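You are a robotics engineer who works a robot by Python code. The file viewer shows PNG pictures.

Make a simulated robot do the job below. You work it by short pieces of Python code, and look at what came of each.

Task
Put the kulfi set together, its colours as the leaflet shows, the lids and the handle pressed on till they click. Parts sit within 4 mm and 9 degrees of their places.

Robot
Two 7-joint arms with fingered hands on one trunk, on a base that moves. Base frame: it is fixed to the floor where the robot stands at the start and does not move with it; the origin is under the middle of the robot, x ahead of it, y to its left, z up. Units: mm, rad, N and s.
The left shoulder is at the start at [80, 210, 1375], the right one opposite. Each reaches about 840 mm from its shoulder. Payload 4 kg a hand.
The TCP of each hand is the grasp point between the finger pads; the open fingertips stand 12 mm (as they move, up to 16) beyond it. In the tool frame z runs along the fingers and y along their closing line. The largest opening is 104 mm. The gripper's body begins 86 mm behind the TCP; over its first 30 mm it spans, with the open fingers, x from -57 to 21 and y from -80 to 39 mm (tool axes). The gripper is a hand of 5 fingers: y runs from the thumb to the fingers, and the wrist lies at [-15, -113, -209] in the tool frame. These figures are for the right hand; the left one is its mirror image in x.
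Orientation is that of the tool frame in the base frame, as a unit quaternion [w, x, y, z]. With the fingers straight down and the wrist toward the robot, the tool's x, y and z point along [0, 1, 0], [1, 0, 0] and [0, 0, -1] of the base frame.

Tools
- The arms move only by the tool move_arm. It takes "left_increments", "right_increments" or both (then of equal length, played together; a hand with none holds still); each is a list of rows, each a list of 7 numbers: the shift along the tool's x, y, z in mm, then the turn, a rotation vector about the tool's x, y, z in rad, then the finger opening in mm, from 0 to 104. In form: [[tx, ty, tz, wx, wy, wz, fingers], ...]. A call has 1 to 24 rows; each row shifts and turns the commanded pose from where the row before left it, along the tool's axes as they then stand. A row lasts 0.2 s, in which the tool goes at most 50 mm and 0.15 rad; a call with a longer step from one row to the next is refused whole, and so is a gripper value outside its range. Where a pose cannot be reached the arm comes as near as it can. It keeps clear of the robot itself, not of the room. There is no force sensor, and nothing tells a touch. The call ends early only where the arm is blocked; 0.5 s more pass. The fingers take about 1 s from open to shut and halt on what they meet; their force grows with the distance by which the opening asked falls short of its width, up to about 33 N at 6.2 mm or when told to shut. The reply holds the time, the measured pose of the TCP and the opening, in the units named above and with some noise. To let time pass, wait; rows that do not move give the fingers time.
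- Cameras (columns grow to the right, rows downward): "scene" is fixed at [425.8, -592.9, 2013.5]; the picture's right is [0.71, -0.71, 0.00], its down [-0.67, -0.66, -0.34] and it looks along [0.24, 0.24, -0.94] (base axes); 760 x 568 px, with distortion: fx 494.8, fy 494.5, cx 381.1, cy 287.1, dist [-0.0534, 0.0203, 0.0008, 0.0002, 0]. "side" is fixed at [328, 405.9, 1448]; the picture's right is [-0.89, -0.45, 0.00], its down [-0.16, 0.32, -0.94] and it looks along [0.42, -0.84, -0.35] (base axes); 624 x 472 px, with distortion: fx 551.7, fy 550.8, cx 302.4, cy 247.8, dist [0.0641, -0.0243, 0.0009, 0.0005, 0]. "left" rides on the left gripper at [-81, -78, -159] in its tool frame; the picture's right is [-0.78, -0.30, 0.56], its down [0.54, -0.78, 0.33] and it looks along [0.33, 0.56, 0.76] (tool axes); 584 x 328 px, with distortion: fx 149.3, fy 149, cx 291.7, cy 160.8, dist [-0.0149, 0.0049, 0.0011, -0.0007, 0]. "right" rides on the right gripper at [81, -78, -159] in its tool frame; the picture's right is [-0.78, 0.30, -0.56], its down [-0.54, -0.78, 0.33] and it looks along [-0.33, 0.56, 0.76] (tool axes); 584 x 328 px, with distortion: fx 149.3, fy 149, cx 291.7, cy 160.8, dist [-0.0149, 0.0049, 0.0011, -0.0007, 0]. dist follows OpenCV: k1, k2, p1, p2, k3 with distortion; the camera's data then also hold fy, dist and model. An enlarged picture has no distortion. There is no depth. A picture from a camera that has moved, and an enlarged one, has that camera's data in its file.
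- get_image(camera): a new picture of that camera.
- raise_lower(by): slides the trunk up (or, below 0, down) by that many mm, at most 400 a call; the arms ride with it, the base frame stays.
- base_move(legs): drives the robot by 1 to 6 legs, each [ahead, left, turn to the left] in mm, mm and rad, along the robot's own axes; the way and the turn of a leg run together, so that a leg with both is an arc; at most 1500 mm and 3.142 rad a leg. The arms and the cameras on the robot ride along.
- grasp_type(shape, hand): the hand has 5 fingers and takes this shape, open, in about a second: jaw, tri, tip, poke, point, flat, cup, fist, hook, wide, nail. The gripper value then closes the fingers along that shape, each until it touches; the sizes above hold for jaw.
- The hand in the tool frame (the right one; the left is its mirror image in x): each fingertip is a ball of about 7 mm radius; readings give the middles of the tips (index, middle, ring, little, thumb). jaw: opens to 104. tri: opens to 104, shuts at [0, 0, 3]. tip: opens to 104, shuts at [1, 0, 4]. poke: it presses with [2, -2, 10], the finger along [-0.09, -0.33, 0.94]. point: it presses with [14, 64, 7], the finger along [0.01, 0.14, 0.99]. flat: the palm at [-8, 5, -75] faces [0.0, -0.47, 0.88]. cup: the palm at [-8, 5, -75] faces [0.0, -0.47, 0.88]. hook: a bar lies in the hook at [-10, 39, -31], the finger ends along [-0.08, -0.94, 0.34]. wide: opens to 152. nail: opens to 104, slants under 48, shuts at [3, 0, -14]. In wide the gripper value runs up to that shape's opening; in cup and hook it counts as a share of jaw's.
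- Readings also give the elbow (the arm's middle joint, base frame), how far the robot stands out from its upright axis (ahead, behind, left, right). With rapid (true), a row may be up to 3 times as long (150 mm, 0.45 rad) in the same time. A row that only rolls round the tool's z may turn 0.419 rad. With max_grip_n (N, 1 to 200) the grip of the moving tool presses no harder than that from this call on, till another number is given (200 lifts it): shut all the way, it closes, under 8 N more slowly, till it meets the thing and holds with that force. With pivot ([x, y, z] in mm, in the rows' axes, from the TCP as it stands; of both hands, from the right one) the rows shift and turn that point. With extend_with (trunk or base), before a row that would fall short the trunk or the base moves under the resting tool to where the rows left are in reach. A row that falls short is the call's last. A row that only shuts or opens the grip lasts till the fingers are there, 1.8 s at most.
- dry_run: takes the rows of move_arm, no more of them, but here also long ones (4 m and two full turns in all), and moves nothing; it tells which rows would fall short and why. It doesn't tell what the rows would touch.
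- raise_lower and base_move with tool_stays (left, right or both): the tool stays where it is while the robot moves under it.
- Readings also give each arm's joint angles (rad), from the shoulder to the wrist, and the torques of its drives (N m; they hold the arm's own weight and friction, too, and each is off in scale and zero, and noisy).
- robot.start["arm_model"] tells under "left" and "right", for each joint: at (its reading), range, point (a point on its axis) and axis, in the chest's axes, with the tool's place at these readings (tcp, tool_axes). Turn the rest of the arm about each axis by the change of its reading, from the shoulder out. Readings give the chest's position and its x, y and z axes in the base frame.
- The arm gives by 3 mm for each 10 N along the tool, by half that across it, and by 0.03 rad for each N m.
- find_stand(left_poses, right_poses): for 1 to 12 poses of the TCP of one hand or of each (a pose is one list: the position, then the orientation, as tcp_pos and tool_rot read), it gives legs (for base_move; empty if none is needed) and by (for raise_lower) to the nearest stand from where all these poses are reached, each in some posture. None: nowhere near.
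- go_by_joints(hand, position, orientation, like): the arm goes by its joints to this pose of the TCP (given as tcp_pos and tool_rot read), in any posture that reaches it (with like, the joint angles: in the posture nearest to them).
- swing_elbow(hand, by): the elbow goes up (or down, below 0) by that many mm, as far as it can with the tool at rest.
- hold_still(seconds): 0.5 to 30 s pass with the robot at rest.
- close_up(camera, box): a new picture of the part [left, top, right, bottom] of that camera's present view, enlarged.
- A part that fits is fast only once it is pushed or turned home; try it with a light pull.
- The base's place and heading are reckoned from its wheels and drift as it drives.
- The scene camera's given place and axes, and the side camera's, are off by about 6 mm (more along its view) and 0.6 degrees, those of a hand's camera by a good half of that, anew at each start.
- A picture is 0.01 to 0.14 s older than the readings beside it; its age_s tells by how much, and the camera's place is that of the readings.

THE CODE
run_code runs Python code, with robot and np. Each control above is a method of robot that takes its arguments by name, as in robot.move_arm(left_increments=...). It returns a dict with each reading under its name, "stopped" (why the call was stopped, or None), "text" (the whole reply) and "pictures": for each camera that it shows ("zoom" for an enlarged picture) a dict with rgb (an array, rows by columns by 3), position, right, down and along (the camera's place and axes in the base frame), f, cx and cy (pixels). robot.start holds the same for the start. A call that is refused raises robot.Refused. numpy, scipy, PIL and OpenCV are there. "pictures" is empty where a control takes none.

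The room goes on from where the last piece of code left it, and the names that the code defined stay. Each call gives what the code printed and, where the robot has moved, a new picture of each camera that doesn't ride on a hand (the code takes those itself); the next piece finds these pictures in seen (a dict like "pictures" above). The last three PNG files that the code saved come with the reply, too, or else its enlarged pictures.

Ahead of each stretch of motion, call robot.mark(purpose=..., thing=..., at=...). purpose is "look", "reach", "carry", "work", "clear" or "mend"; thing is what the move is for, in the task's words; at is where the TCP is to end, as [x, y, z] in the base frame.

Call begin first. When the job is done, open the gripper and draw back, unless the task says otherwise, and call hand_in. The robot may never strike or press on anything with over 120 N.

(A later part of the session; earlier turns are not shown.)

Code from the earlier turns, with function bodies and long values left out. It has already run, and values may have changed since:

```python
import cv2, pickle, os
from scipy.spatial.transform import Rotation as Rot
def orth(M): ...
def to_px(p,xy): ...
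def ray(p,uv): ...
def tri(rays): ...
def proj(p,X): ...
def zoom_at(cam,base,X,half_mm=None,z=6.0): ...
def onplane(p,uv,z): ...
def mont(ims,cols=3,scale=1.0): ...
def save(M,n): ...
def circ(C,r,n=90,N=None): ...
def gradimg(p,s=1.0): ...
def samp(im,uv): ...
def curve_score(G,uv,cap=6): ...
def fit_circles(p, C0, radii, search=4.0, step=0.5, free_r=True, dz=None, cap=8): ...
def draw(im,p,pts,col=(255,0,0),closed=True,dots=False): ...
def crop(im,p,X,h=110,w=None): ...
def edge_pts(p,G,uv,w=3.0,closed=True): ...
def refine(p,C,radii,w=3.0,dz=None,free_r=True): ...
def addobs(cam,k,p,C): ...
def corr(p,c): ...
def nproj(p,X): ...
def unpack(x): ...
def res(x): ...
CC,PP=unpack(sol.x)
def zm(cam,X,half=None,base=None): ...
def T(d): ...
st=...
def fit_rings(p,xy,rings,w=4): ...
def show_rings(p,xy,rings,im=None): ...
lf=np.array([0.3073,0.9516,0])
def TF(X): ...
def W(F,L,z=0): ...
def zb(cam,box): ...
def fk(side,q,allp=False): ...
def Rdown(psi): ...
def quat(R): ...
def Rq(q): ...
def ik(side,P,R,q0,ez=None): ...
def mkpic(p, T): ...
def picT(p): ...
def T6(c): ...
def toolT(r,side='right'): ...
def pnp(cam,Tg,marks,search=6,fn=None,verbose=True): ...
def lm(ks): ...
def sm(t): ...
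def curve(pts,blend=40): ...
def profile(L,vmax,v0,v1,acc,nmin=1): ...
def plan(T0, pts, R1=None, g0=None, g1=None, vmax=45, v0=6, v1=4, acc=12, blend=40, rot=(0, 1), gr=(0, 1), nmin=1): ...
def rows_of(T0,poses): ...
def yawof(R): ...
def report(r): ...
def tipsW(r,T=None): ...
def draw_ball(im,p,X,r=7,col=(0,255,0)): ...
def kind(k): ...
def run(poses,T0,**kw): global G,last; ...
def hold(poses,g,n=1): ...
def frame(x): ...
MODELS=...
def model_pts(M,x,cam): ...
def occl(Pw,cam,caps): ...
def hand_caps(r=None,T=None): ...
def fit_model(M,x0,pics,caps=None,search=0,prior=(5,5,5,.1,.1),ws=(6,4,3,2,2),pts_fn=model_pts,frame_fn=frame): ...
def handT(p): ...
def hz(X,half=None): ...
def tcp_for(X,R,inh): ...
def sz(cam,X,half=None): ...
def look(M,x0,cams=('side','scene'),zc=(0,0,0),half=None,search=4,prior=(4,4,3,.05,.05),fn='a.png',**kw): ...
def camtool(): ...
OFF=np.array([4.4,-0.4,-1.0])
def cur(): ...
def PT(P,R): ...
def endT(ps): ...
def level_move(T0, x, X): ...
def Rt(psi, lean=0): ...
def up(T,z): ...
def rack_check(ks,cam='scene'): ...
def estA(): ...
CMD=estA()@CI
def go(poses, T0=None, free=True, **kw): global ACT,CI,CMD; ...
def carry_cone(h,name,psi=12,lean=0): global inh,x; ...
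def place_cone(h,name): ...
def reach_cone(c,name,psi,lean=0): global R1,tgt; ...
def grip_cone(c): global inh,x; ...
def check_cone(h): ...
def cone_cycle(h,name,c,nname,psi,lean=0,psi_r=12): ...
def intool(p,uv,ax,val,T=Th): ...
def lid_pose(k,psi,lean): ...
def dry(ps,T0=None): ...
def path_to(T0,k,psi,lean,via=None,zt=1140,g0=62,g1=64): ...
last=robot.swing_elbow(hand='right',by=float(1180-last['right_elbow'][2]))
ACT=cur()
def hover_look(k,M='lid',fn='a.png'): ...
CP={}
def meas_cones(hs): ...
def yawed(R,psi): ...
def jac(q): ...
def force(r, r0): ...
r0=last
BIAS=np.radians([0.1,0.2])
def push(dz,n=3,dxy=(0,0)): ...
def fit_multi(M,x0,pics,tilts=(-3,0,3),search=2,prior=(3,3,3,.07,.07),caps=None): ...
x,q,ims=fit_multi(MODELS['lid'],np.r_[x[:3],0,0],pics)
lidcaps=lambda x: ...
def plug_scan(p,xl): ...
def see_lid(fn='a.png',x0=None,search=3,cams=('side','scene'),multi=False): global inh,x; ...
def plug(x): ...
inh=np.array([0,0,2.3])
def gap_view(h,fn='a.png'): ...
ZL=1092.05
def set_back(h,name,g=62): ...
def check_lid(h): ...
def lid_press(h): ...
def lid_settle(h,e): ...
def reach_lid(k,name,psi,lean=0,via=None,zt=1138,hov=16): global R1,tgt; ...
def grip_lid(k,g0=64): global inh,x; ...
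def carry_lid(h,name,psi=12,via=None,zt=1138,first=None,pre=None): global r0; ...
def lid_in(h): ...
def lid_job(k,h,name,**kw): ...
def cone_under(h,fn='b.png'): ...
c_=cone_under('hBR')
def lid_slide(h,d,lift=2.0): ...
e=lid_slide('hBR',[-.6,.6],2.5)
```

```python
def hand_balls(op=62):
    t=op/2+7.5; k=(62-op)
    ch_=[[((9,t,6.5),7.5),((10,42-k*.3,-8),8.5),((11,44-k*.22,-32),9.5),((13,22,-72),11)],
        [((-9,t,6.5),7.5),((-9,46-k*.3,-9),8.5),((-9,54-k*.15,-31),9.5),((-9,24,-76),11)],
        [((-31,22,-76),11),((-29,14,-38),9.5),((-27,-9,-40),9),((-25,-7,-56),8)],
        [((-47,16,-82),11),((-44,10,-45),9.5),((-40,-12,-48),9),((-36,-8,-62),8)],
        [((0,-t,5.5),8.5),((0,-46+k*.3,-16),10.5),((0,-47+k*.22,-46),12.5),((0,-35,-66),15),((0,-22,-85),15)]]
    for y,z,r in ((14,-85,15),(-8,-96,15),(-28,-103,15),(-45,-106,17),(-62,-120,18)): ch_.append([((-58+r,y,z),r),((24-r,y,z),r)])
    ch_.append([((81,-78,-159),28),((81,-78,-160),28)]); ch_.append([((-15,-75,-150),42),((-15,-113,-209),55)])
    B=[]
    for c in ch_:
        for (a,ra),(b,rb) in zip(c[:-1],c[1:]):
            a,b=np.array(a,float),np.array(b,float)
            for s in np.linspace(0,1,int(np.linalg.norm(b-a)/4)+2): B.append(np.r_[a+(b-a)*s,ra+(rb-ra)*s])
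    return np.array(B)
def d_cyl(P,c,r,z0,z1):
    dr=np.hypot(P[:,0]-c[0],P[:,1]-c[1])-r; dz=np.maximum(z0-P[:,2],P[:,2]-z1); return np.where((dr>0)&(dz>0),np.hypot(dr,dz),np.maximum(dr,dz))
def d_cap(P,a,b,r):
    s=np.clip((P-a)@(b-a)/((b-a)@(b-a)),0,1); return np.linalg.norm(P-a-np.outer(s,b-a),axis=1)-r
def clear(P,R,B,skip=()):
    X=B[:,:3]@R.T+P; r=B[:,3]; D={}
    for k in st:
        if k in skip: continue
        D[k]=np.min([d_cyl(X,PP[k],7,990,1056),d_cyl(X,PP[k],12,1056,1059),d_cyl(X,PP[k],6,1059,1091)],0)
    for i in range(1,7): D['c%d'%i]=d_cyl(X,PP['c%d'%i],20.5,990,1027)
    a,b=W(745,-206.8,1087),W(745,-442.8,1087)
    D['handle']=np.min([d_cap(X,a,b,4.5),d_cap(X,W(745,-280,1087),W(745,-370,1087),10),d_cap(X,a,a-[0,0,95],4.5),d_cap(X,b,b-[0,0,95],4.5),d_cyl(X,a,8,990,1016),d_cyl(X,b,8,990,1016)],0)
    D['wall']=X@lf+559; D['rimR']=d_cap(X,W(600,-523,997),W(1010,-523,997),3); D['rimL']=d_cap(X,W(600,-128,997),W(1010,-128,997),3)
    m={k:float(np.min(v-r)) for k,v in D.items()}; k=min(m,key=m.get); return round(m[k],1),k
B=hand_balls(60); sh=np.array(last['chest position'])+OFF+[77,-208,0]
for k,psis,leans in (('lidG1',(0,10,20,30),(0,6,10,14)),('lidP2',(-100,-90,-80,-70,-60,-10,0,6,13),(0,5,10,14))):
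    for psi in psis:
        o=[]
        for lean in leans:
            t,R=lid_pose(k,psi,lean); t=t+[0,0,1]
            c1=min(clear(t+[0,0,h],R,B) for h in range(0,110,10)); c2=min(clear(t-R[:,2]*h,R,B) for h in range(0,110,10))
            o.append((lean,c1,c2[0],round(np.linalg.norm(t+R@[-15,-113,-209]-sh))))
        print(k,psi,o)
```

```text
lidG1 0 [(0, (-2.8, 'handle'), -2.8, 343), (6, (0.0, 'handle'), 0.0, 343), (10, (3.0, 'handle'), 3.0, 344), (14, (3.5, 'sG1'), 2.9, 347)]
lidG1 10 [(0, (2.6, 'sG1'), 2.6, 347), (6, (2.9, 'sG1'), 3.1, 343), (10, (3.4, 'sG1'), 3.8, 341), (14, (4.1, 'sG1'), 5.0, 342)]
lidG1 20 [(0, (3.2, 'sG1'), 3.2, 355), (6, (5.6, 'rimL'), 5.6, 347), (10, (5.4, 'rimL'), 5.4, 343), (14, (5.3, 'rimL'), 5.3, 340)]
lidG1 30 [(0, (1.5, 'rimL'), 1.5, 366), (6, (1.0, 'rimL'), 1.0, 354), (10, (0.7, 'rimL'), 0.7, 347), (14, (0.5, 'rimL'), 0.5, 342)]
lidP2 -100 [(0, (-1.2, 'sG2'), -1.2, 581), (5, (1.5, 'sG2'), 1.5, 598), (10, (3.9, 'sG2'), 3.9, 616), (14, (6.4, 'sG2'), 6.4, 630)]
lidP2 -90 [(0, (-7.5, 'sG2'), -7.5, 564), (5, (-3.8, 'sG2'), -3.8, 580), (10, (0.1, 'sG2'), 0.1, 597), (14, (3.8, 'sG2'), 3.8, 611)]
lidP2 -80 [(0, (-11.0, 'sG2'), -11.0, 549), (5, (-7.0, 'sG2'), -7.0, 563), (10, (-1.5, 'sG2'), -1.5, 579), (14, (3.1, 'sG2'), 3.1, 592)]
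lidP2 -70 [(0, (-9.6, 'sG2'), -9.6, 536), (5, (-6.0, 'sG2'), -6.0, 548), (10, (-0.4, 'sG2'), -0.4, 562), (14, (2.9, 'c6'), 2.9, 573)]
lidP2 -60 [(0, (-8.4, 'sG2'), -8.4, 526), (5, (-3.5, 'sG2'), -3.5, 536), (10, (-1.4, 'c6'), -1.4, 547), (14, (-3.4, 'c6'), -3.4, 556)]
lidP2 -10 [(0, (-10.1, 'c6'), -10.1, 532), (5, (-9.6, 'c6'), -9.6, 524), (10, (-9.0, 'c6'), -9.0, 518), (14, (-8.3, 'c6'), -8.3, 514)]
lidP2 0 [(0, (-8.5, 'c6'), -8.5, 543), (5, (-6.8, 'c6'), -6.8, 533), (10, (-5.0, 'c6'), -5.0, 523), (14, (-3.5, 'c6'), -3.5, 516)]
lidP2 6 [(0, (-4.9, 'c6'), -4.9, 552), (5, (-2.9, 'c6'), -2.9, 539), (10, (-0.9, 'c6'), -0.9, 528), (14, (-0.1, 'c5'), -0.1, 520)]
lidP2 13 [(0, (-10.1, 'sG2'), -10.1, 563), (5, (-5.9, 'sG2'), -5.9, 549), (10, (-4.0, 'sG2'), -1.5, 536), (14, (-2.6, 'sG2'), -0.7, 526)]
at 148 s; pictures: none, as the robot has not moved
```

```python
def set_back(h,name,g=62,extra=(0,0)):
    d=np.r_[np.clip(PP[h][:2]-x[:2],-1.2,1.2)+extra,ZL-x[2]-.3]; P_=CMD[:3,3].copy(); R_=CMD[:3,:3].copy()
    go([(P_+d*[.8,.8,.4],R_,0),(P_+d,R_,0),(P_+d,R_,g)],free=False)
    robot.mark(purpose='clear',thing=name,at=list(up(CMD,1140)-OFF))
set_back('hBR','the orange lid',extra=(.7,0))
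tgt,R1=lid_pose('lidG1',19,7); tgt=tgt+[0,0,1.0]; hv=tgt+[0,0,100]-R1[:,1]*1.5
ps=plan(CMD,[up(CMD,1138),np.r_[hv[:2],1138],hv],R1,62,60,blend=[(25,50),(45,20)],rot=(.1,.8),v1=6)
assert dry(ps+plan(endT(ps),[tgt],R1,60,60))
robot.mark(purpose='reach',thing='a green lid',at=list(tgt-OFF))
go(ps); print('hover err',ACT[:3,3]-hv); check_lid('hBR')
def show_hand(fn='a.png',op=60,T=None,half=75):
    T=CMD if T is None else T; ctr=(T@np.r_[-10,0,-40,1])[:3]; pics=[sz('side',ctr,half),sz('scene',ctr,half)]; ims=[]
    Bh=hand_balls(op)
    for p in pics:
        m=np.zeros(p['rgb'].shape[:2],np.uint8)
        for b in Bh:
            X=T[:3,:3]@b[:3]+T[:3,3]; cv2.fillPoly(m,[np.round(proj(p,circ(X,b[3],16,N=X-p['position']))).astype(np.int32)],1)
        im=(255*(p['rgb']/255.)**.7).astype(np.uint8); cv2.drawContours(im,cv2.findContours(m,cv2.RETR_LIST,cv2.CHAIN_APPROX_NONE)[0],-1,(255,255,0),1); ims.append(im)
    save(mont(ims,2),fn); return pics
hp=show_hand(); Th=CMD.copy()
```

```text
t 149.7 stop None tcpW [ 750.2 -220.3 1092. ] tray [ 781.59   20.9  1092.  ] yaw 9.9 zax [-0.002, -0.001, -1.0] w 62.5 elbow [ 480. -197. 1155.] chest 1444.5
   q [0.438, 0.353, -0.787, 1.778, -0.065, -1.461, 0.52] tq [0.12, 8.8, 1.72, 5.48, -0.6, 0.48, 0.05]
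   tips [[9.0, 38.0, 4.5], [-9.1, 38.2, 4.4], [-24.7, -5.6, -56.6], [-35.8, -8.8, -62.1], [-0.3, -39.5, 2.7]]
   actual-cmd [ 2.37 -0.96  0.66] [-0.03 -0.15 -0.1 ] act [ 751.15 -220.69 1094.4 ]
15 every row is in reach
t 151.9 stop None tcpW [ 678.1 -393.4 1111.9] tray [ 766.17 -165.98 1111.9 ] yaw 18.9 zax [-0.003, -0.12, -0.993] w 61.2 elbow [ 412. -200. 1144.] chest 1444.8
   q [0.955, 0.157, -0.611, 2.011, 0.197, -1.491, -0.326] tq [0.02, 6.3, 1.1, 5.59, -0.13, 0.51, 0.1]
   tips [[8.1, 37.8, 3.6], [-8.4, 36.5, 2.7], [-24.7, -6.6, -54.5], [-36.1, -7.1, -62.5], [0.1, -39.0, 2.2]]
   actual-cmd [ 1.33 -1.25  1.82] [0.1  0.14 0.01] act [ 679.58 -392.42 1112.47]
hover err [ 1.33 -1.25  1.82]
lid on hBR [ 750.38 -218.41 1091.96] [0.14 0.34] [0.8, 0.78] off the hole [0.29 0.69]
at 152 s; pictures: scene, side, a.png
```

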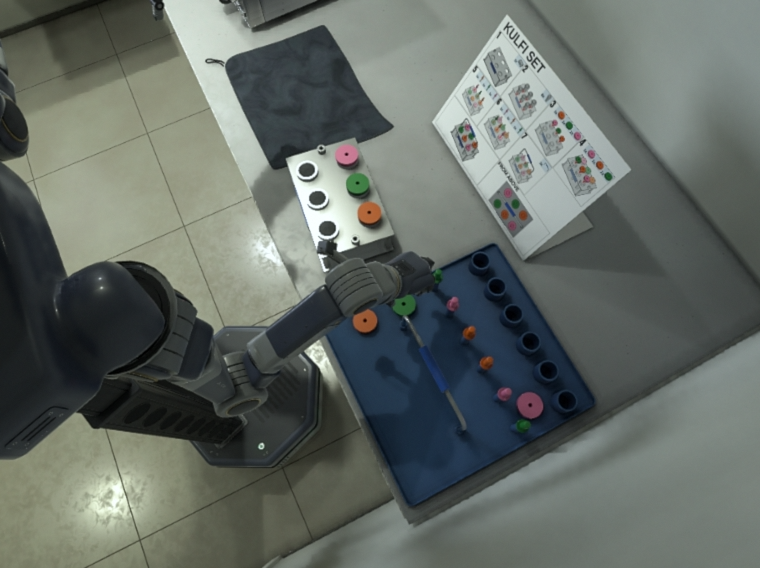

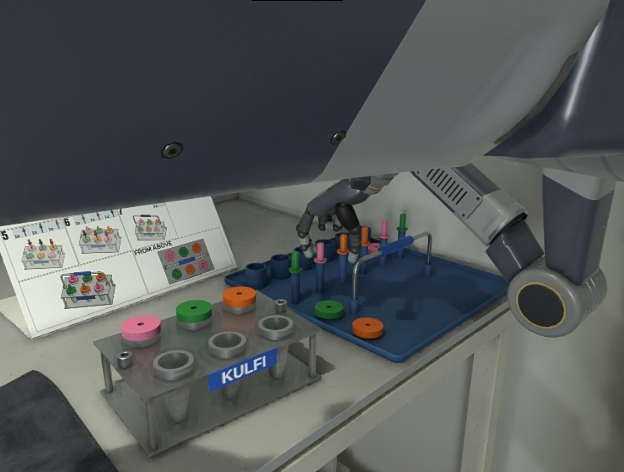

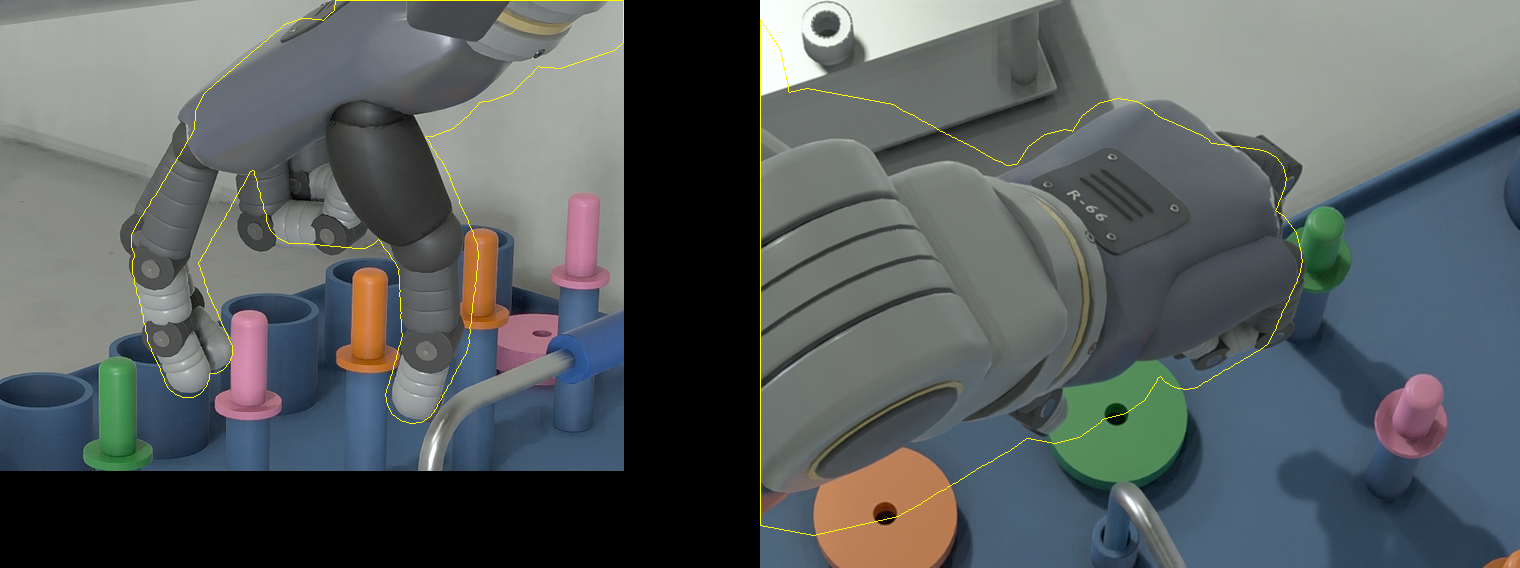

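```python
c1_=(Th@np.r_[-10,30,-35,1])[:3]
pa,pb=sz('side',c1_),sz('scene',c1_); pc,_=hz(c1_,45)
save(mont([cv2.resize((255*(p['rgb']/255.)**.55).astype(np.uint8),None,fx=s_,fy=s_,interpolation=cv2.INTER_CUBIC) for p,s_ in ((pa,1.2),(pb,1),(pc,1.3))],2),'a.png')
```

```text
at 152 s; pictures: a.png
```

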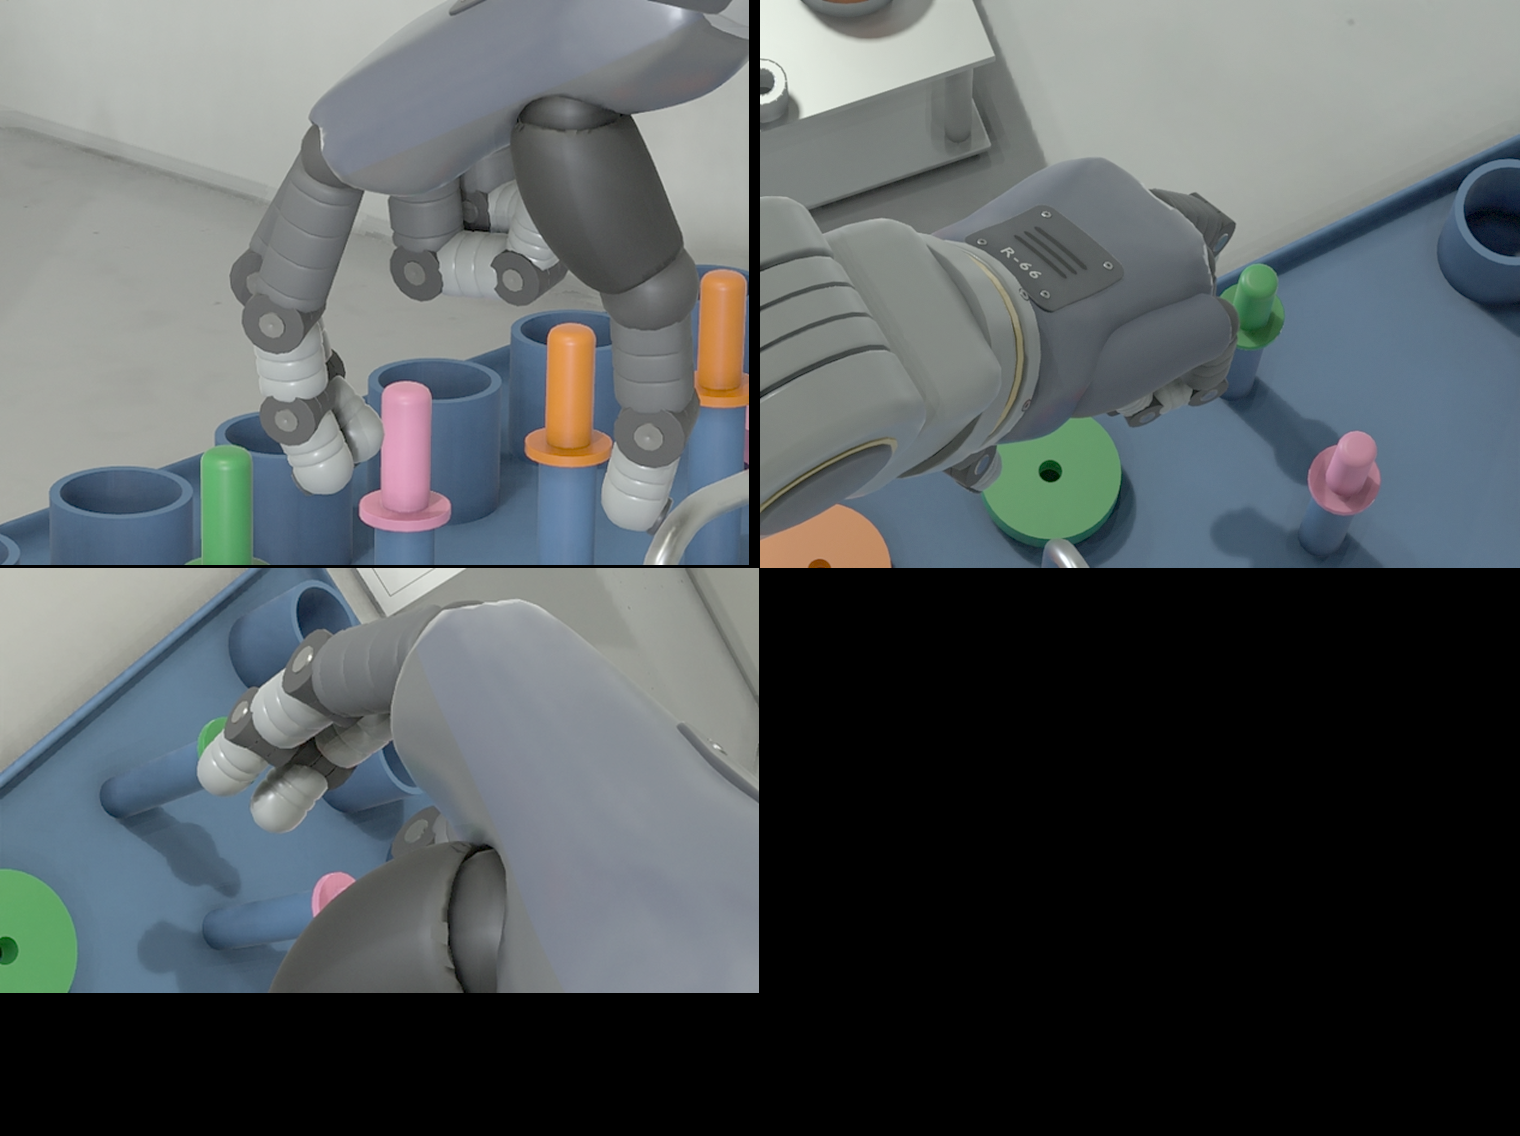

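```python
Ti=np.linalg.inv(Th); tl=lambda X:(Ti@np.r_[X,1])[:3]
def tri2(r1,r2,dx=0):
    o,d=r2; X,e=tri([r1,(o+Th[:3,0]*dx,d)]); return tl(X),e
A_=lambda u,v:ray(pa,(u/1.2,v/1.2)); B_=lambda u,v:ray(pb,(u-760,v)); C_=lambda u,v:ray(pc,(u/1.3,(v-568)/1.3))
print('FF pip pin',tri2(A_(271,325),C_(303,660))); print('FF dip pin',tri2(A_(287,420),C_(239,716))); print('RF pip pin',tri2(A_(415,274),C_(419,832)))
print('MF pip inner',tri2(A_(257,277),B_(1222,240),17)); print('LF pip inner',tri2(A_(470,212),B_(1207,398),17)); print('TH ip inner',tri2(A_(647,438),B_(984,467),19))
print('FF tip',tri2(A_(324,467),C_(224,768)),'MF tip',tri2(A_(357,436),C_(278,805)))
print('LF dip',intool(pb,(1146-760,415),0,-47,Th),'RF dip',intool(pa,(515/1.2,278/1.2),0,-19,Th),'TH tip',intool(pa,(634/1.2,498/1.2),0,0,Th),'TH mcp',intool(pa,(655/1.2,290/1.2),0,0,Th))
```

```text
FF pip pin (array([ 16.1 ,  45.29, -33.78]), [0.4, 0.4])
FF dip pin (array([14.21, 43.26, -8.09]), [0.1, 0.1])
RF pip pin (array([-26.51,  27.58, -31.04]), [0.6, 0.6])
MF pip inner (array([ -2.15,  57.42, -36.04]), [0.1, 0.1])
LF pip inner (array([-36.56,  14.18, -43.69]), [2.4, 2.4])
TH ip inner (array([  8.23, -44.2 , -15.89]), [1.1, 1.1])
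FF tip (array([ 6.46, 38.42,  7.12]), [0.6, 0.6]) MF tip (array([-11.17,  38.01,   7.05]), [0.9, 0.9])
LF dip [-47.    -7.18 -51.54] RF dip [-19.    -2.19 -37.37] TH tip [  0.   -38.8    5.12] TH mcp [  0.  -44.5 -49.1]
at 152 s; pictures: none, as the robot has not moved
```

```python
def hand_balls(op=60,shape='tri'):
    t=op/2+8; k=(60-op)
    ch_=[[((8.5,t,7),7.5),((9,43.3-k*.35,-8),9),((10,45.3-k*.27,-34),10),((13,22,-72),11)],
        [((-9,t,7),7.5),((-9,48-k*.35,-10),9),((-9,57.4-k*.25,-36),10),((-9,24,-76),11)],
        [((-31,22,-76),11),((-31,24,-33),10),((-27,-2,-37),9),((-25,-7,-56),8)],
        [((-46,14,-84),11),((-43,14,-44),10),((-39,-8,-50),9),((-36,-8,-62),8)],
        [((0,-t-.8,5.5),8.5),((0,-44.2+k*.35,-16),10.5),((0,-44.5+k*.25,-49),11.5),((0,-35,-66),14.5),((0,-22,-85),13)]]
    if shape=='tip':
        ch_[0]=[((2,t,7),7.5),((4,43.3-k*.35,-8),9),((8,45.3-k*.27,-34),10),((13,22,-72),11)]
        ch_[1]=[((-9,24,-76),11),((-12,26,-31),10),((-12,0,-35),9),((-12,-7,-54),8)]
    for y,z,r in ((14,-85,15),(-8,-96,15),(-28,-105,15),(-45,-112,17),(-62,-125,18)): ch_.append([((-56+r,y,z),r),((24-r,y,z),r)])
    ch_.append([((81,-78,-159),28),((81,-78,-160),28)]); ch_.append([((-15,-75,-155),36),((-15,-113,-209),55)])
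    B=[]
    for c in ch_:
        for (a,ra),(b,rb) in zip(c[:-1],c[1:]):
            a,b=np.array(a,float),np.array(b,float)
            for s in np.linspace(0,1,int(np.linalg.norm(b-a)/4)+2): B.append(np.r_[a+(b-a)*s,ra+(rb-ra)*s])
    return np.array(B)
def scan(k,psis,leans,B,dx=0):
    for psi in psis:
        o=[]
        for lean in leans:
            t,R=lid_pose(k,psi,lean); t=t+[0,0,1]+R[:,0]*dx
            c1=min(clear(t+[0,0,h],R,B) for h in range(0,110,8)); o.append((lean,*c1,round(np.linalg.norm(t+R@[-15,-113,-209]-sh))))
        print(k,psi,o)
B=hand_balls(58); scan('lidG1',(15,20,25,30),(0,7,12,16),B)
scan('lidP2',(-110,-100,-90,-80,-70),(10,14,18,22),B)
print('tip'); scan('lidP2',(-90,-80,-70,-60,-5,0,5,10),(0,5,10,15,20,25),hand_balls(58,'tip'))
```

```text
lidG1 15 [(0, -1.5, 'sG1', 351), (7, 0.4, 'sG1', 343), (12, 2.5, 'sG1', 341), (16, 4.4, 'sG1', 340)]
lidG1 20 [(0, -0.2, 'sG1', 355), (7, 3.1, 'sG1', 345), (12, 5.8, 'rimL', 341), (16, 5.4, 'rimL', 339)]
lidG1 25 [(0, 2.5, 'sG1', 360), (7, 3.6, 'rimL', 348), (12, 3.4, 'rimL', 342), (16, 3.0, 'rimL', 339)]
lidG1 30 [(0, 1.8, 'rimL', 366), (7, 1.3, 'rimL', 352), (12, 1.1, 'rimL', 345), (16, 0.9, 'rimL', 340)]
lidP2 -110 [(10, -0.6, 'sG2', 634), (14, 1.6, 'sG2', 649), (18, 4.1, 'sG2', 664), (22, 5.7, 'c5', 679)]
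lidP2 -100 [(10, -0.0, 'sG2', 616), (14, 2.8, 'sG2', 630), (18, 6.1, 'sG2', 645), (22, 9.6, 'sG2', 660)]
lidP2 -90 [(10, -2.7, 'sG2', 597), (14, 1.4, 'sG2', 611), (18, 5.6, 'sG2', 625), (22, 10.0, 'sG2', 640)]
lidP2 -80 [(10, -2.5, 'sG2', 579), (14, 2.1, 'sG2', 592), (18, 6.8, 'sG2', 605), (22, 6.1, 'c6', 618)]
lidP2 -70 [(10, 0.5, 'sG2', 562), (14, 3.4, 'c6', 573), (18, 1.2, 'c6', 585), (22, -1.2, 'c6', 597)]
tip
lidP2 -90 [(0, -9.9, 'sG2', 564), (5, -6.8, 'sG2', 580), (10, -2.7, 'sG2', 597), (15, 2.4, 'sG2', 614), (20, 7.8, 'sG2', 632), (25, 11.7, 'rimR', 650)]
lidP2 -80 [(0, -10.8, 'sG2', 549), (5, -7.7, 'sG2', 563), (10, -2.5, 'sG2', 579), (15, 3.3, 'sG2', 595), (20, 9.1, 'sG2', 612), (25, 6.5, 'c6', 629)]
lidP2 -70 [(0, -9.1, 'sG2', 536), (5, -4.6, 'sG2', 548), (10, 0.5, 'sG2', 562), (15, 5.8, 'c6', 576), (20, 2.8, 'c6', 591), (25, -0.1, 'c6', 607)]
lidP2 -60 [(0, -6.8, 'sG2', 526), (5, -1.7, 'sG2', 536), (10, 2.0, 'c6', 547), (15, -0.6, 'c6', 559), (20, -3.1, 'c6', 571), (25, -5.6, 'c6', 585)]
lidP2 -5 [(0, 1.9, 'c6', 537), (5, 2.9, 'c6', 528), (10, 3.9, 'c6', 520), (15, -0.0, 'sP2', 513), (20, -4.5, 'sP2', 508), (25, -8.6, 'sP2', 504)]
lidP2 0 [(0, 1.5, 'sG2', 543), (5, 4.5, 'sG2', 533), (10, 5.9, 'c5', 523), (15, 2.9, 'sP2', 515), (20, -2.3, 'sP2', 508), (25, -7.3, 'sP2', 503)]
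lidP2 5 [(0, -2.3, 'sG2', 550), (5, 0.8, 'sG2', 538), (10, 2.7, 'sG2', 527), (15, 1.5, 'c5', 518), (20, -0.5, 'c5', 509), (25, -5.0, 'sP2', 503)]
lidP2 10 [(0, -5.8, 'sG2', 558), (5, -2.8, 'sG2', 545), (10, -1.0, 'sG2', 532), (15, 0.1, 'c5', 521), (20, -1.5, 'c5', 512), (25, -2.9, 'c5', 503)]
at 152 s; pictures: none, as the robot has not moved
```

```python
tgt,R1=lid_pose('lidG1',21,11); tgt=tgt+[0,0,1.0]; hv=tgt+[0,0,16]-R1[:,1]*1.5+R1[:,0]*1
go(plan(CMD,[hv+[0,0,55],hv],R1,60,60,vmax=25,v0=8,v1=3,acc=8,blend=20,rot=(0,.4))); print('hover err',ACT[:3,3]-tgt)
x2=hover_look('lidG1',fn='b.png'); print('lid in tool',np.linalg.inv(ACT)@np.r_[x2[:3],1]); show_hand();
```

```text
t 153.4 stop None tcpW [ 679.4 -390.8 1027. ] tray [ 766.61 -163.11 1027.  ] yaw 20.7 zax [0.009, -0.184, -0.983] w 61.2 elbow [ 365. -161. 1145.] chest 1444.8
   q [0.962, -0.045, -0.588, 1.85, 0.099, -1.154, -0.499] tq [0.07, 4.45, 0.86, 6.26, 0.06, 0.61, 0.04]
   tips [[8.1, 37.8, 3.6], [-8.4, 36.5, 2.7], [-24.7, -6.6, -54.5], [-36.1, -7.1, -62.5], [0.1, -39.0, 2.2]]
   actual-cmd [-0.3  -0.87  1.15] [ 0.3   0.02 -0.31] act [ 677.84 -390.64 1027.53]
hover err [-1.85  0.03 16.96]
hand cam sees [-0.54 -0.63 -0.79] [0.99]
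lid in tool [ 1.62  1.59 19.66  1.  ]
at 153 s; pictures: scene, side, b.png, a.png
```

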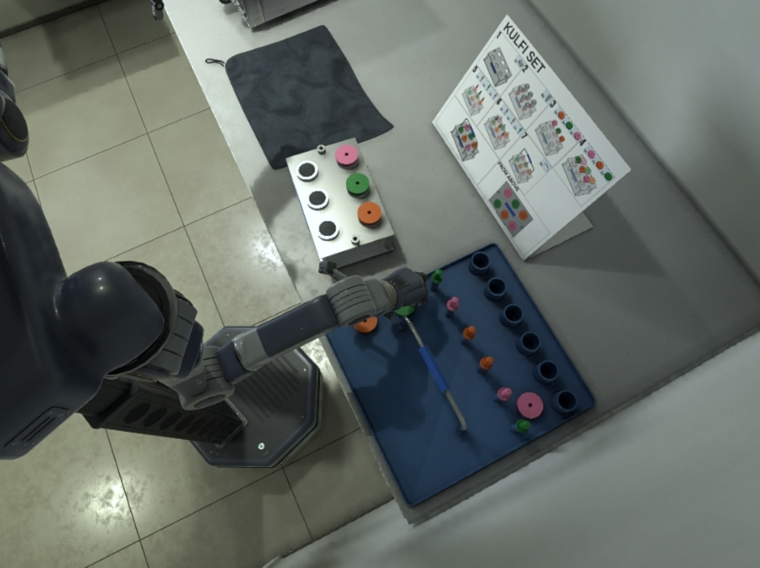

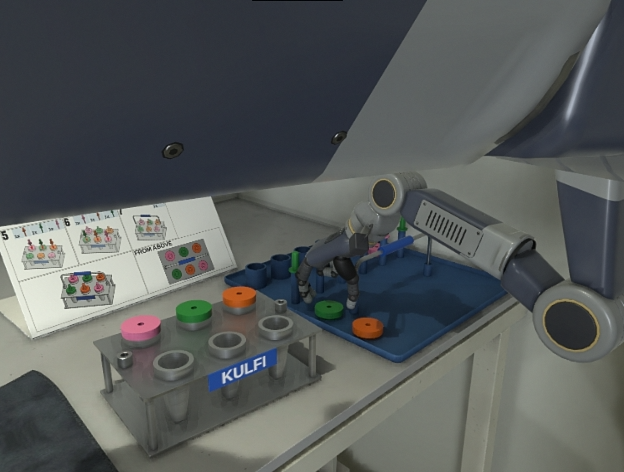

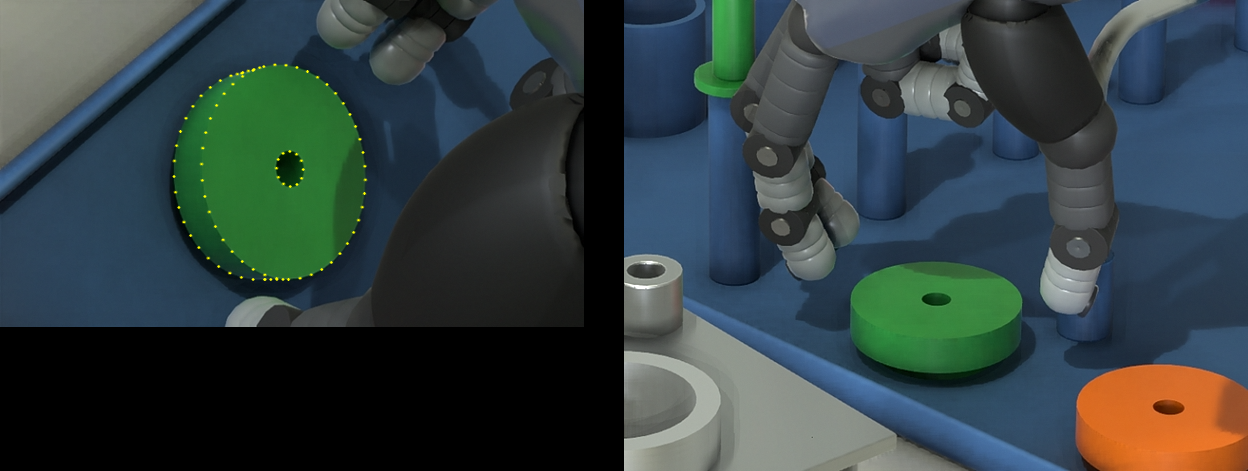

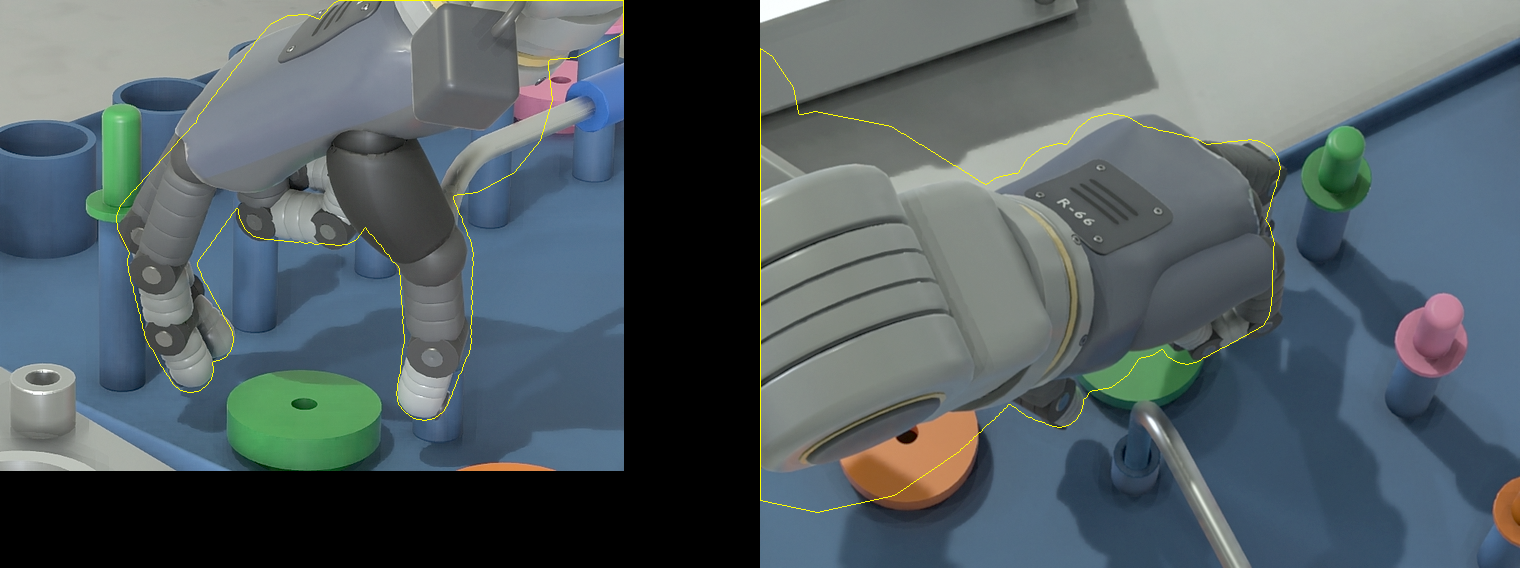

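```python
def carry_lid(h,name,psi=12,via=None,zt=1138,first=None,tilt=4.0,b0=(30,50)):
    global r0
    R1=Rot.from_rotvec([0,np.radians(tilt),0]).as_matrix()@yawed(CMD[:3,:3],psi)
    t=tcp_for(CP[h]+[0,0,23],R1,inh)
    pts=[up(CMD,zt) if first is None else first]+([W(*via,zt)] if via else [])+[np.r_[t[:2],zt],t]
    ps=plan(CMD,pts,R1,0,0,blend=[b0]+([150] if via else [])+[(60,18)],rot=(.25,.8),v1=2)
    assert dry(ps)
    robot.mark(purpose='carry',thing=name,at=list(t-[0,0,12]-OFF))
    go(ps); r0=last; see_lid(x0=np.r_[(CMD@np.r_[inh,1])[:3],0,np.radians(tilt)]); print('plug',plug(x)-CP[h])
def lid_in(h):
    n=frame(np.r_[x[:3],x[3:]-BIAS])[1][:,2]; th=np.linalg.norm(n[:2]); u=n[:2]/th*min(1,th/.05); pl=plug(x); P_=CMD[:3,3].copy(); R_=CMD[:3,:3].copy()
    seq=[(-.9,min(2.8,pl[2]-CP[h][2])),(-.9,.5),(.2,-.3),(1.2,-1.3),(.8,-3.2)]
    go([(P_+CP[h]+np.r_[u*a,z]-pl,R_,0) for a,z in seq],free=False); print('F',force(last,r0)); see_lid()
    if (plug(x)-CP[h])[2]>-2: CP[h]=cone_under(h)
    e=plug(x)-CP[h]; print('plug',e); return e
def lid_press(h,untilt=4.0):
    gap=x[2]-ZL; P_=CMD[:3,3].copy(); R_=CMD[:3,:3].copy(); Rn=lambda f:Rot.from_rotvec([0,-np.radians(untilt)*f,0]).as_matrix()@R_
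    go([(P_-[0,0,d],Rn(f),0) for d,f in ((gap*.7,.5),(gap+2,1),(gap+7,1),(gap+12,1),(gap+15,1))],free=False); print('F',force(last,r0))
    see_lid(fn=None,x0=np.r_[x[:2],ZL,0,0]); print('pressed: above seat',x[2]-ZL)
    assert x[2]-ZL<.7
    push(-(15+4),4); see_lid(fn=None); print('pulled: above seat',x[2]-ZL)
    p=sz('side',x[:3]-[0,0,12]); im=show_rings(p,x[:2],[(24.1,x[2]-23.1)]); save(mont([(255*(p['rgb']/255.)**.7).astype(np.uint8),im],2),'b.png')
grip_lid('lidG1',60); meas_cones(['hFL']); carry_lid('hFL','the green lid',psi=10)
```

```text
t 156.1 stop None tcpW [ 681.1 -392.5 1007.9] tray [ 768.75 -164.2  1007.9 ] yaw 20.7 zax [0.009, -0.184, -0.983] w 38.0 elbow [ 360. -160. 1146.] chest 1444.8
   q [0.96, -0.059, -0.583, 1.805, 0.098, -1.096, -0.511] tq [0.11, 4.82, 0.9, 6.08, -0.02, 0.56, 0.04]
   tips [[7.9, 27.2, 4.0], [-10.1, 28.0, 2.7], [-25.0, -7.2, -63.7], [-35.2, -8.1, -67.3], [0.2, -28.5, 3.0]]
   actual-cmd [ 1.31 -0.22  0.95] [ 0.26 -0.02 -0.28] act [ 681.08 -390.69 1011.25]
[ 1.51 -2.04 -0.34] [-0.93 -0.92] [0.77, 0.91]
inh [-3.13  1.34  2.78]
hFL [ 730.57  -42.53 1080.78] [0.1  0.21] [0.82, 0.75] [-0.1  -0.07]
14 every row is in reach
t 159.4 stop None tcpW [ 731.1  -38.3 1104.4] tray [ 707.48  188.22 1104.4 ] yaw 10.2 zax [-0.098, -0.187, -0.977] w 37.0 elbow [ 567.  -85. 1213.] chest 1444.3
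   q [-0.248, 0.738, -0.803, 1.37, -0.087, -1.791, 0.977] tq [0.35, 13.76, 2.6, 4.93, -0.97, 0.16, 0.08]
   tips [[9.2, 26.5, 4.1], [-7.6, 28.2, 3.8], [-24.0, -3.3, -66.0], [-37.1, -6.3, -71.3], [-1.6, -29.1, 3.3]]
   actual-cmd [ 1.83  0.65 -0.47] [0.07 0.02 0.34] act [ 731.72  -38.13 1105.5 ]
lid [ 730.84  -41.56 1103.85] [-0.69  5.76] [0.83, 0.8] inh [-3.12 -0.3   2.34]
plug [-1.4   0.73  5.95]
at 159 s; pictures: scene, side, b.png, a.png
```

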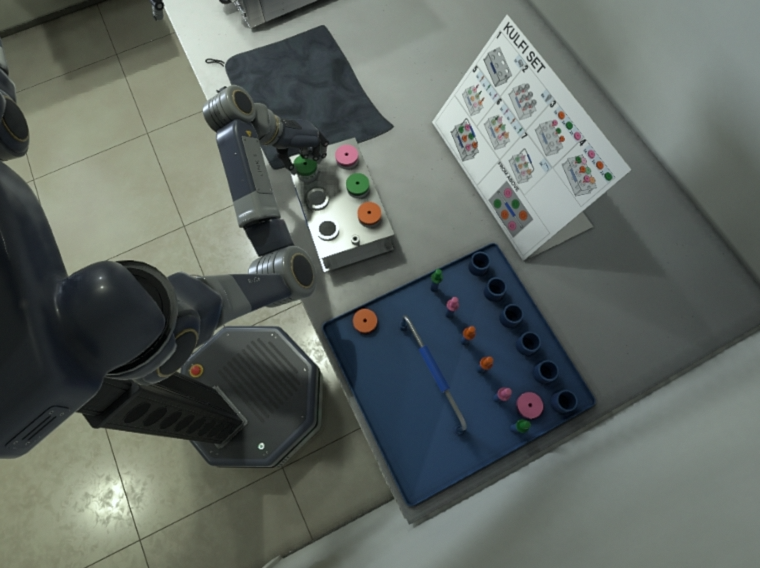

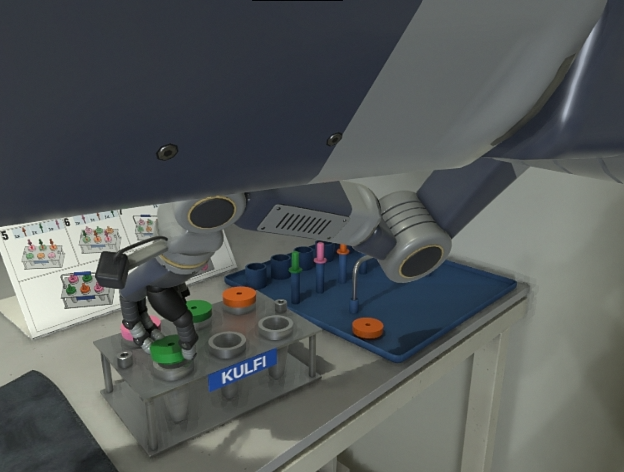

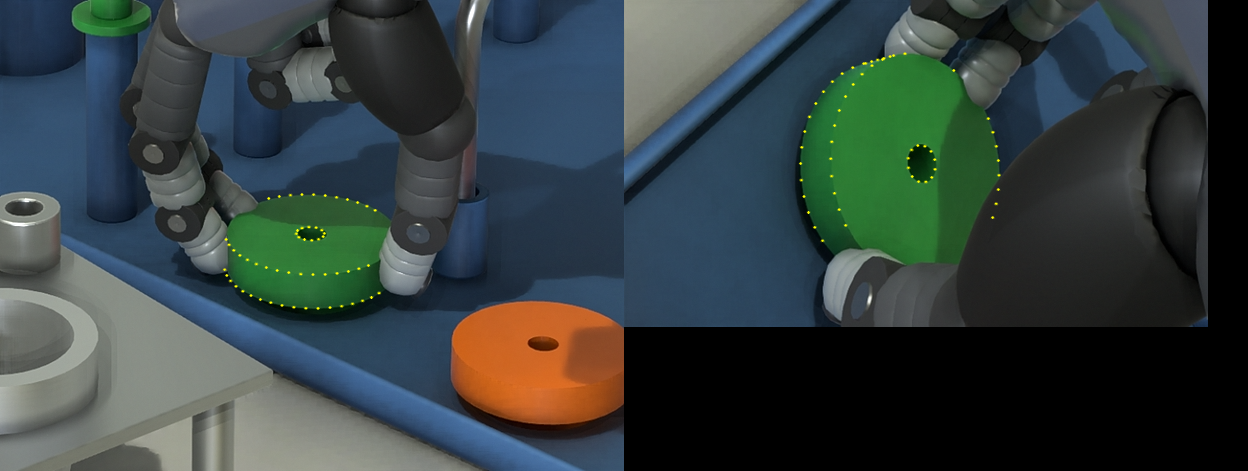

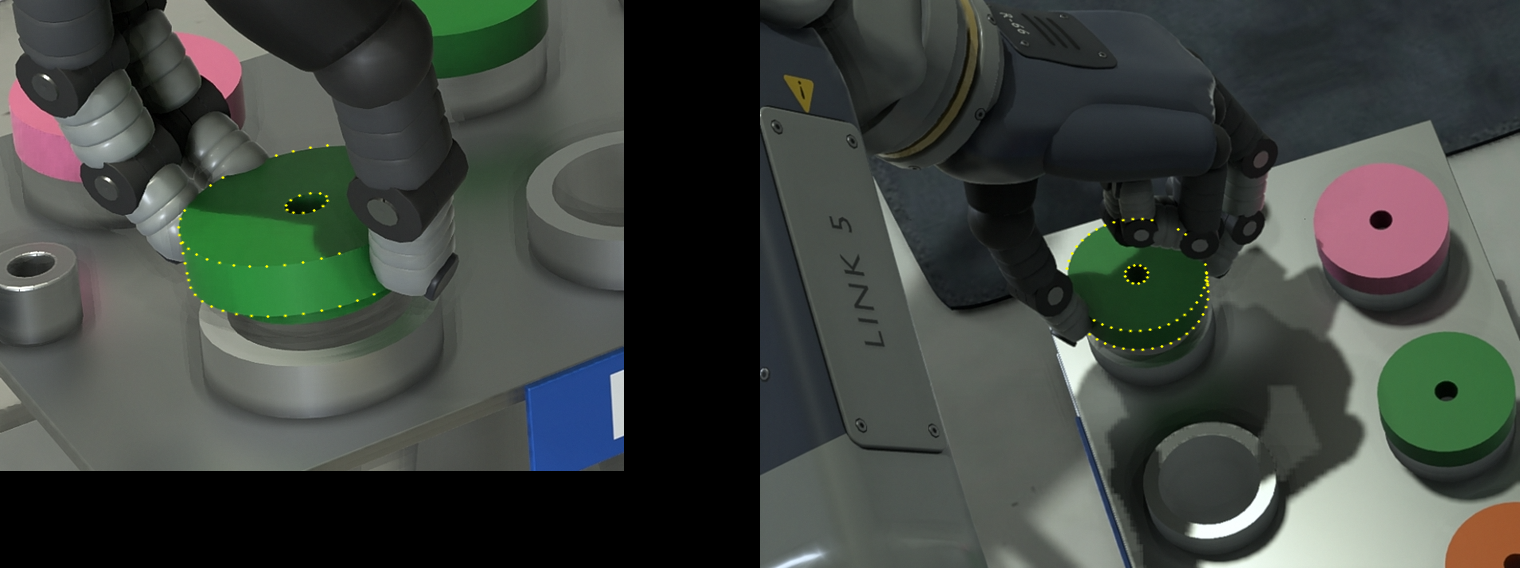

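```python
robot.mark(purpose='work',thing='the green lid',at=list(CMD[:3,3]-[0,0,12]-OFF))
e=lid_in('hFL')
if e[2]<-2: lid_press('hFL',5)
```

```text
t 160.6 stop None tcpW [ 733.9  -38.5 1097.6] tray [ 710.21  188.89 1097.6 ] yaw 9.6 zax [-0.098, -0.188, -0.977] w 36.6 elbow [ 561.  -83. 1212.] chest 1443.7
   q [-0.25, 0.735, -0.801, 1.346, -0.093, -1.77, 0.988] tq [-0.48, 12.22, 2.12, 4.01, -0.52, 0.47, 0.18]
   tips [[8.8, 25.8, 4.2], [-9.5, 26.8, 4.6], [-24.0, -3.3, -66.0], [-37.1, -6.3, -71.3], [0.0, -29.0, 3.6]]
   actual-cmd [ 0.67 -0.52  2.8 ] [ 0.08 -0.15 -0.27] act [ 733.26  -39.82 1099.44]
F [-0.65 -1.88  4.19]
lid [ 732.33  -41.34 1097.16] [4.69 3.49] [0.87, 0.68] inh [-1.14 -0.55  2.6 ]
cone [ 731.84  -41.64 1080.78] [1.27 0.89 0.  ] [0.66, 0.25]
plug [-0.5   1.68 -0.73]
at 161 s; pictures: scene, side, a.png, b.png
```

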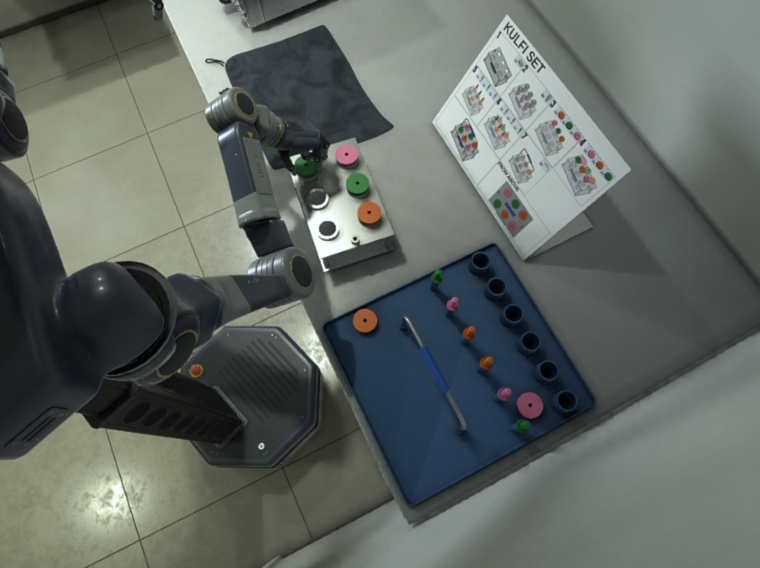

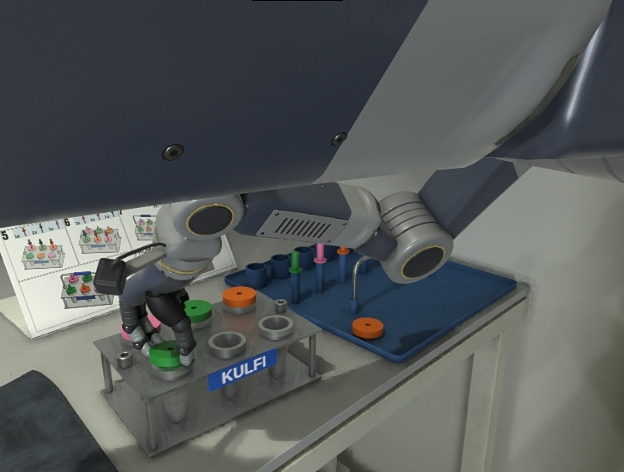

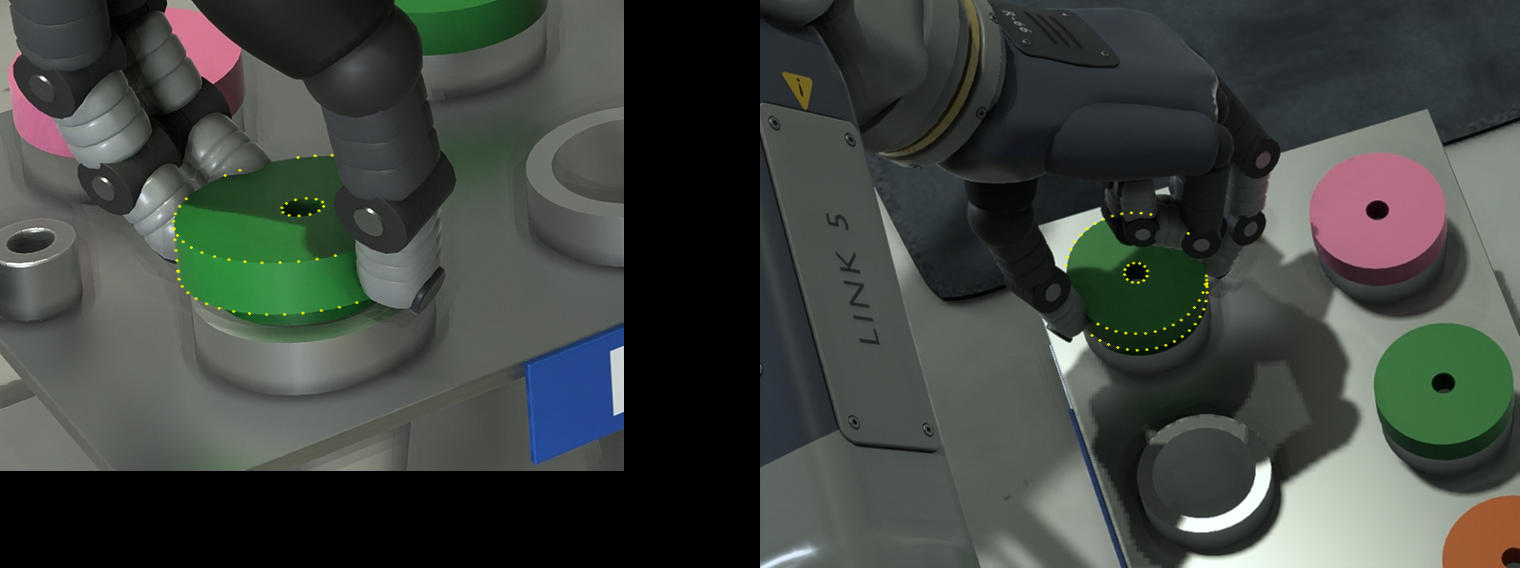

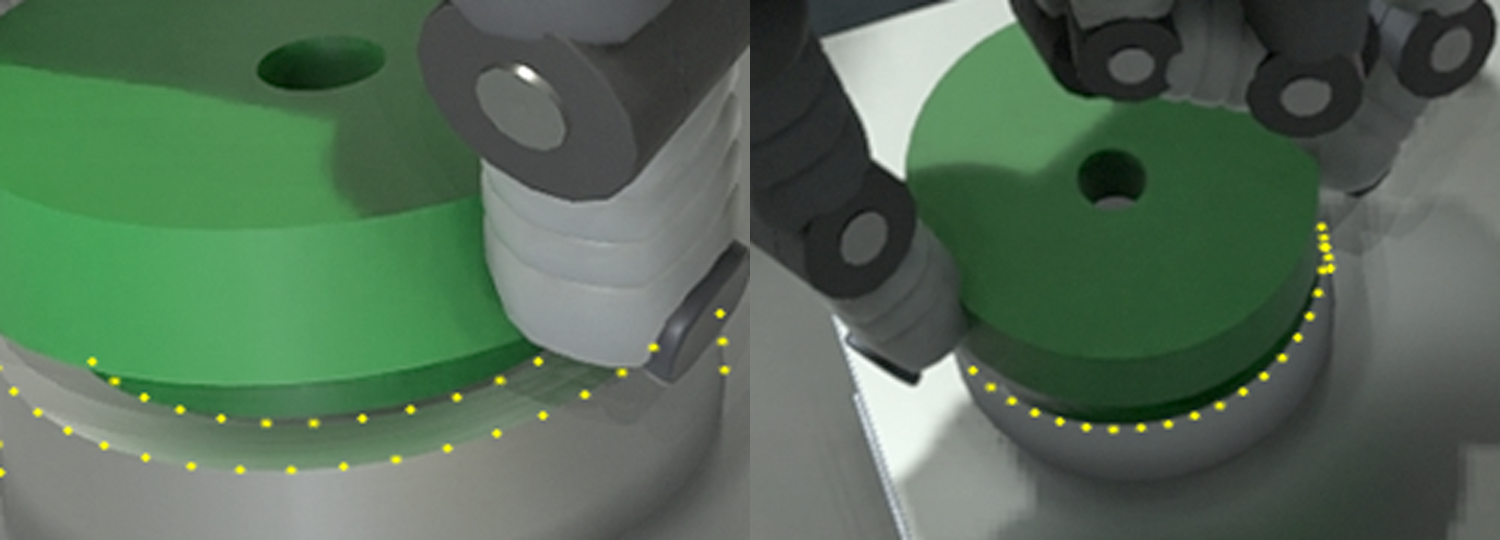

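```python
e=lid_slide('hFL',[.4,-1.5],2.0)
if e[2]<-2: lid_press('hFL',5)
```

```text
t 161.6 stop None tcpW [ 734.1  -41.4 1097.1] tray [ 711.29  186.19 1097.1 ] yaw 9.7 zax [-0.097, -0.185, -0.978] w 36.5 elbow [ 565.  -82. 1209.] chest 1443.1
   q [-0.243, 0.728, -0.801, 1.353, -0.094, -1.766, 0.983] tq [0.67, 12.4, 2.49, 3.83, -0.73, 0.1, -0.01]
   tips [[8.8, 25.8, 4.2], [-9.5, 26.8, 4.6], [-24.0, -3.3, -66.0], [-37.1, -6.3, -71.3], [1.6, -28.5, 3.5]]
   actual-cmd [0.58 0.54 1.23] [ 0.17 -0.07 -0.12] act [ 733.57  -40.26 1097.88]
F [-0.68  0.36  3.54]
lid [ 732.94  -42.8  1096.36] [6.4  3.17] [0.94, 0.54] inh [-2.25 -0.16  2.02]
cone [ 732.31  -41.95 1080.78] [ 0.47 -0.31  0.  ] [0.88, 0.7]
plug [-0.26  1.04 -1.49]
at 162 s; pictures: scene, side, a.png, b.png
```

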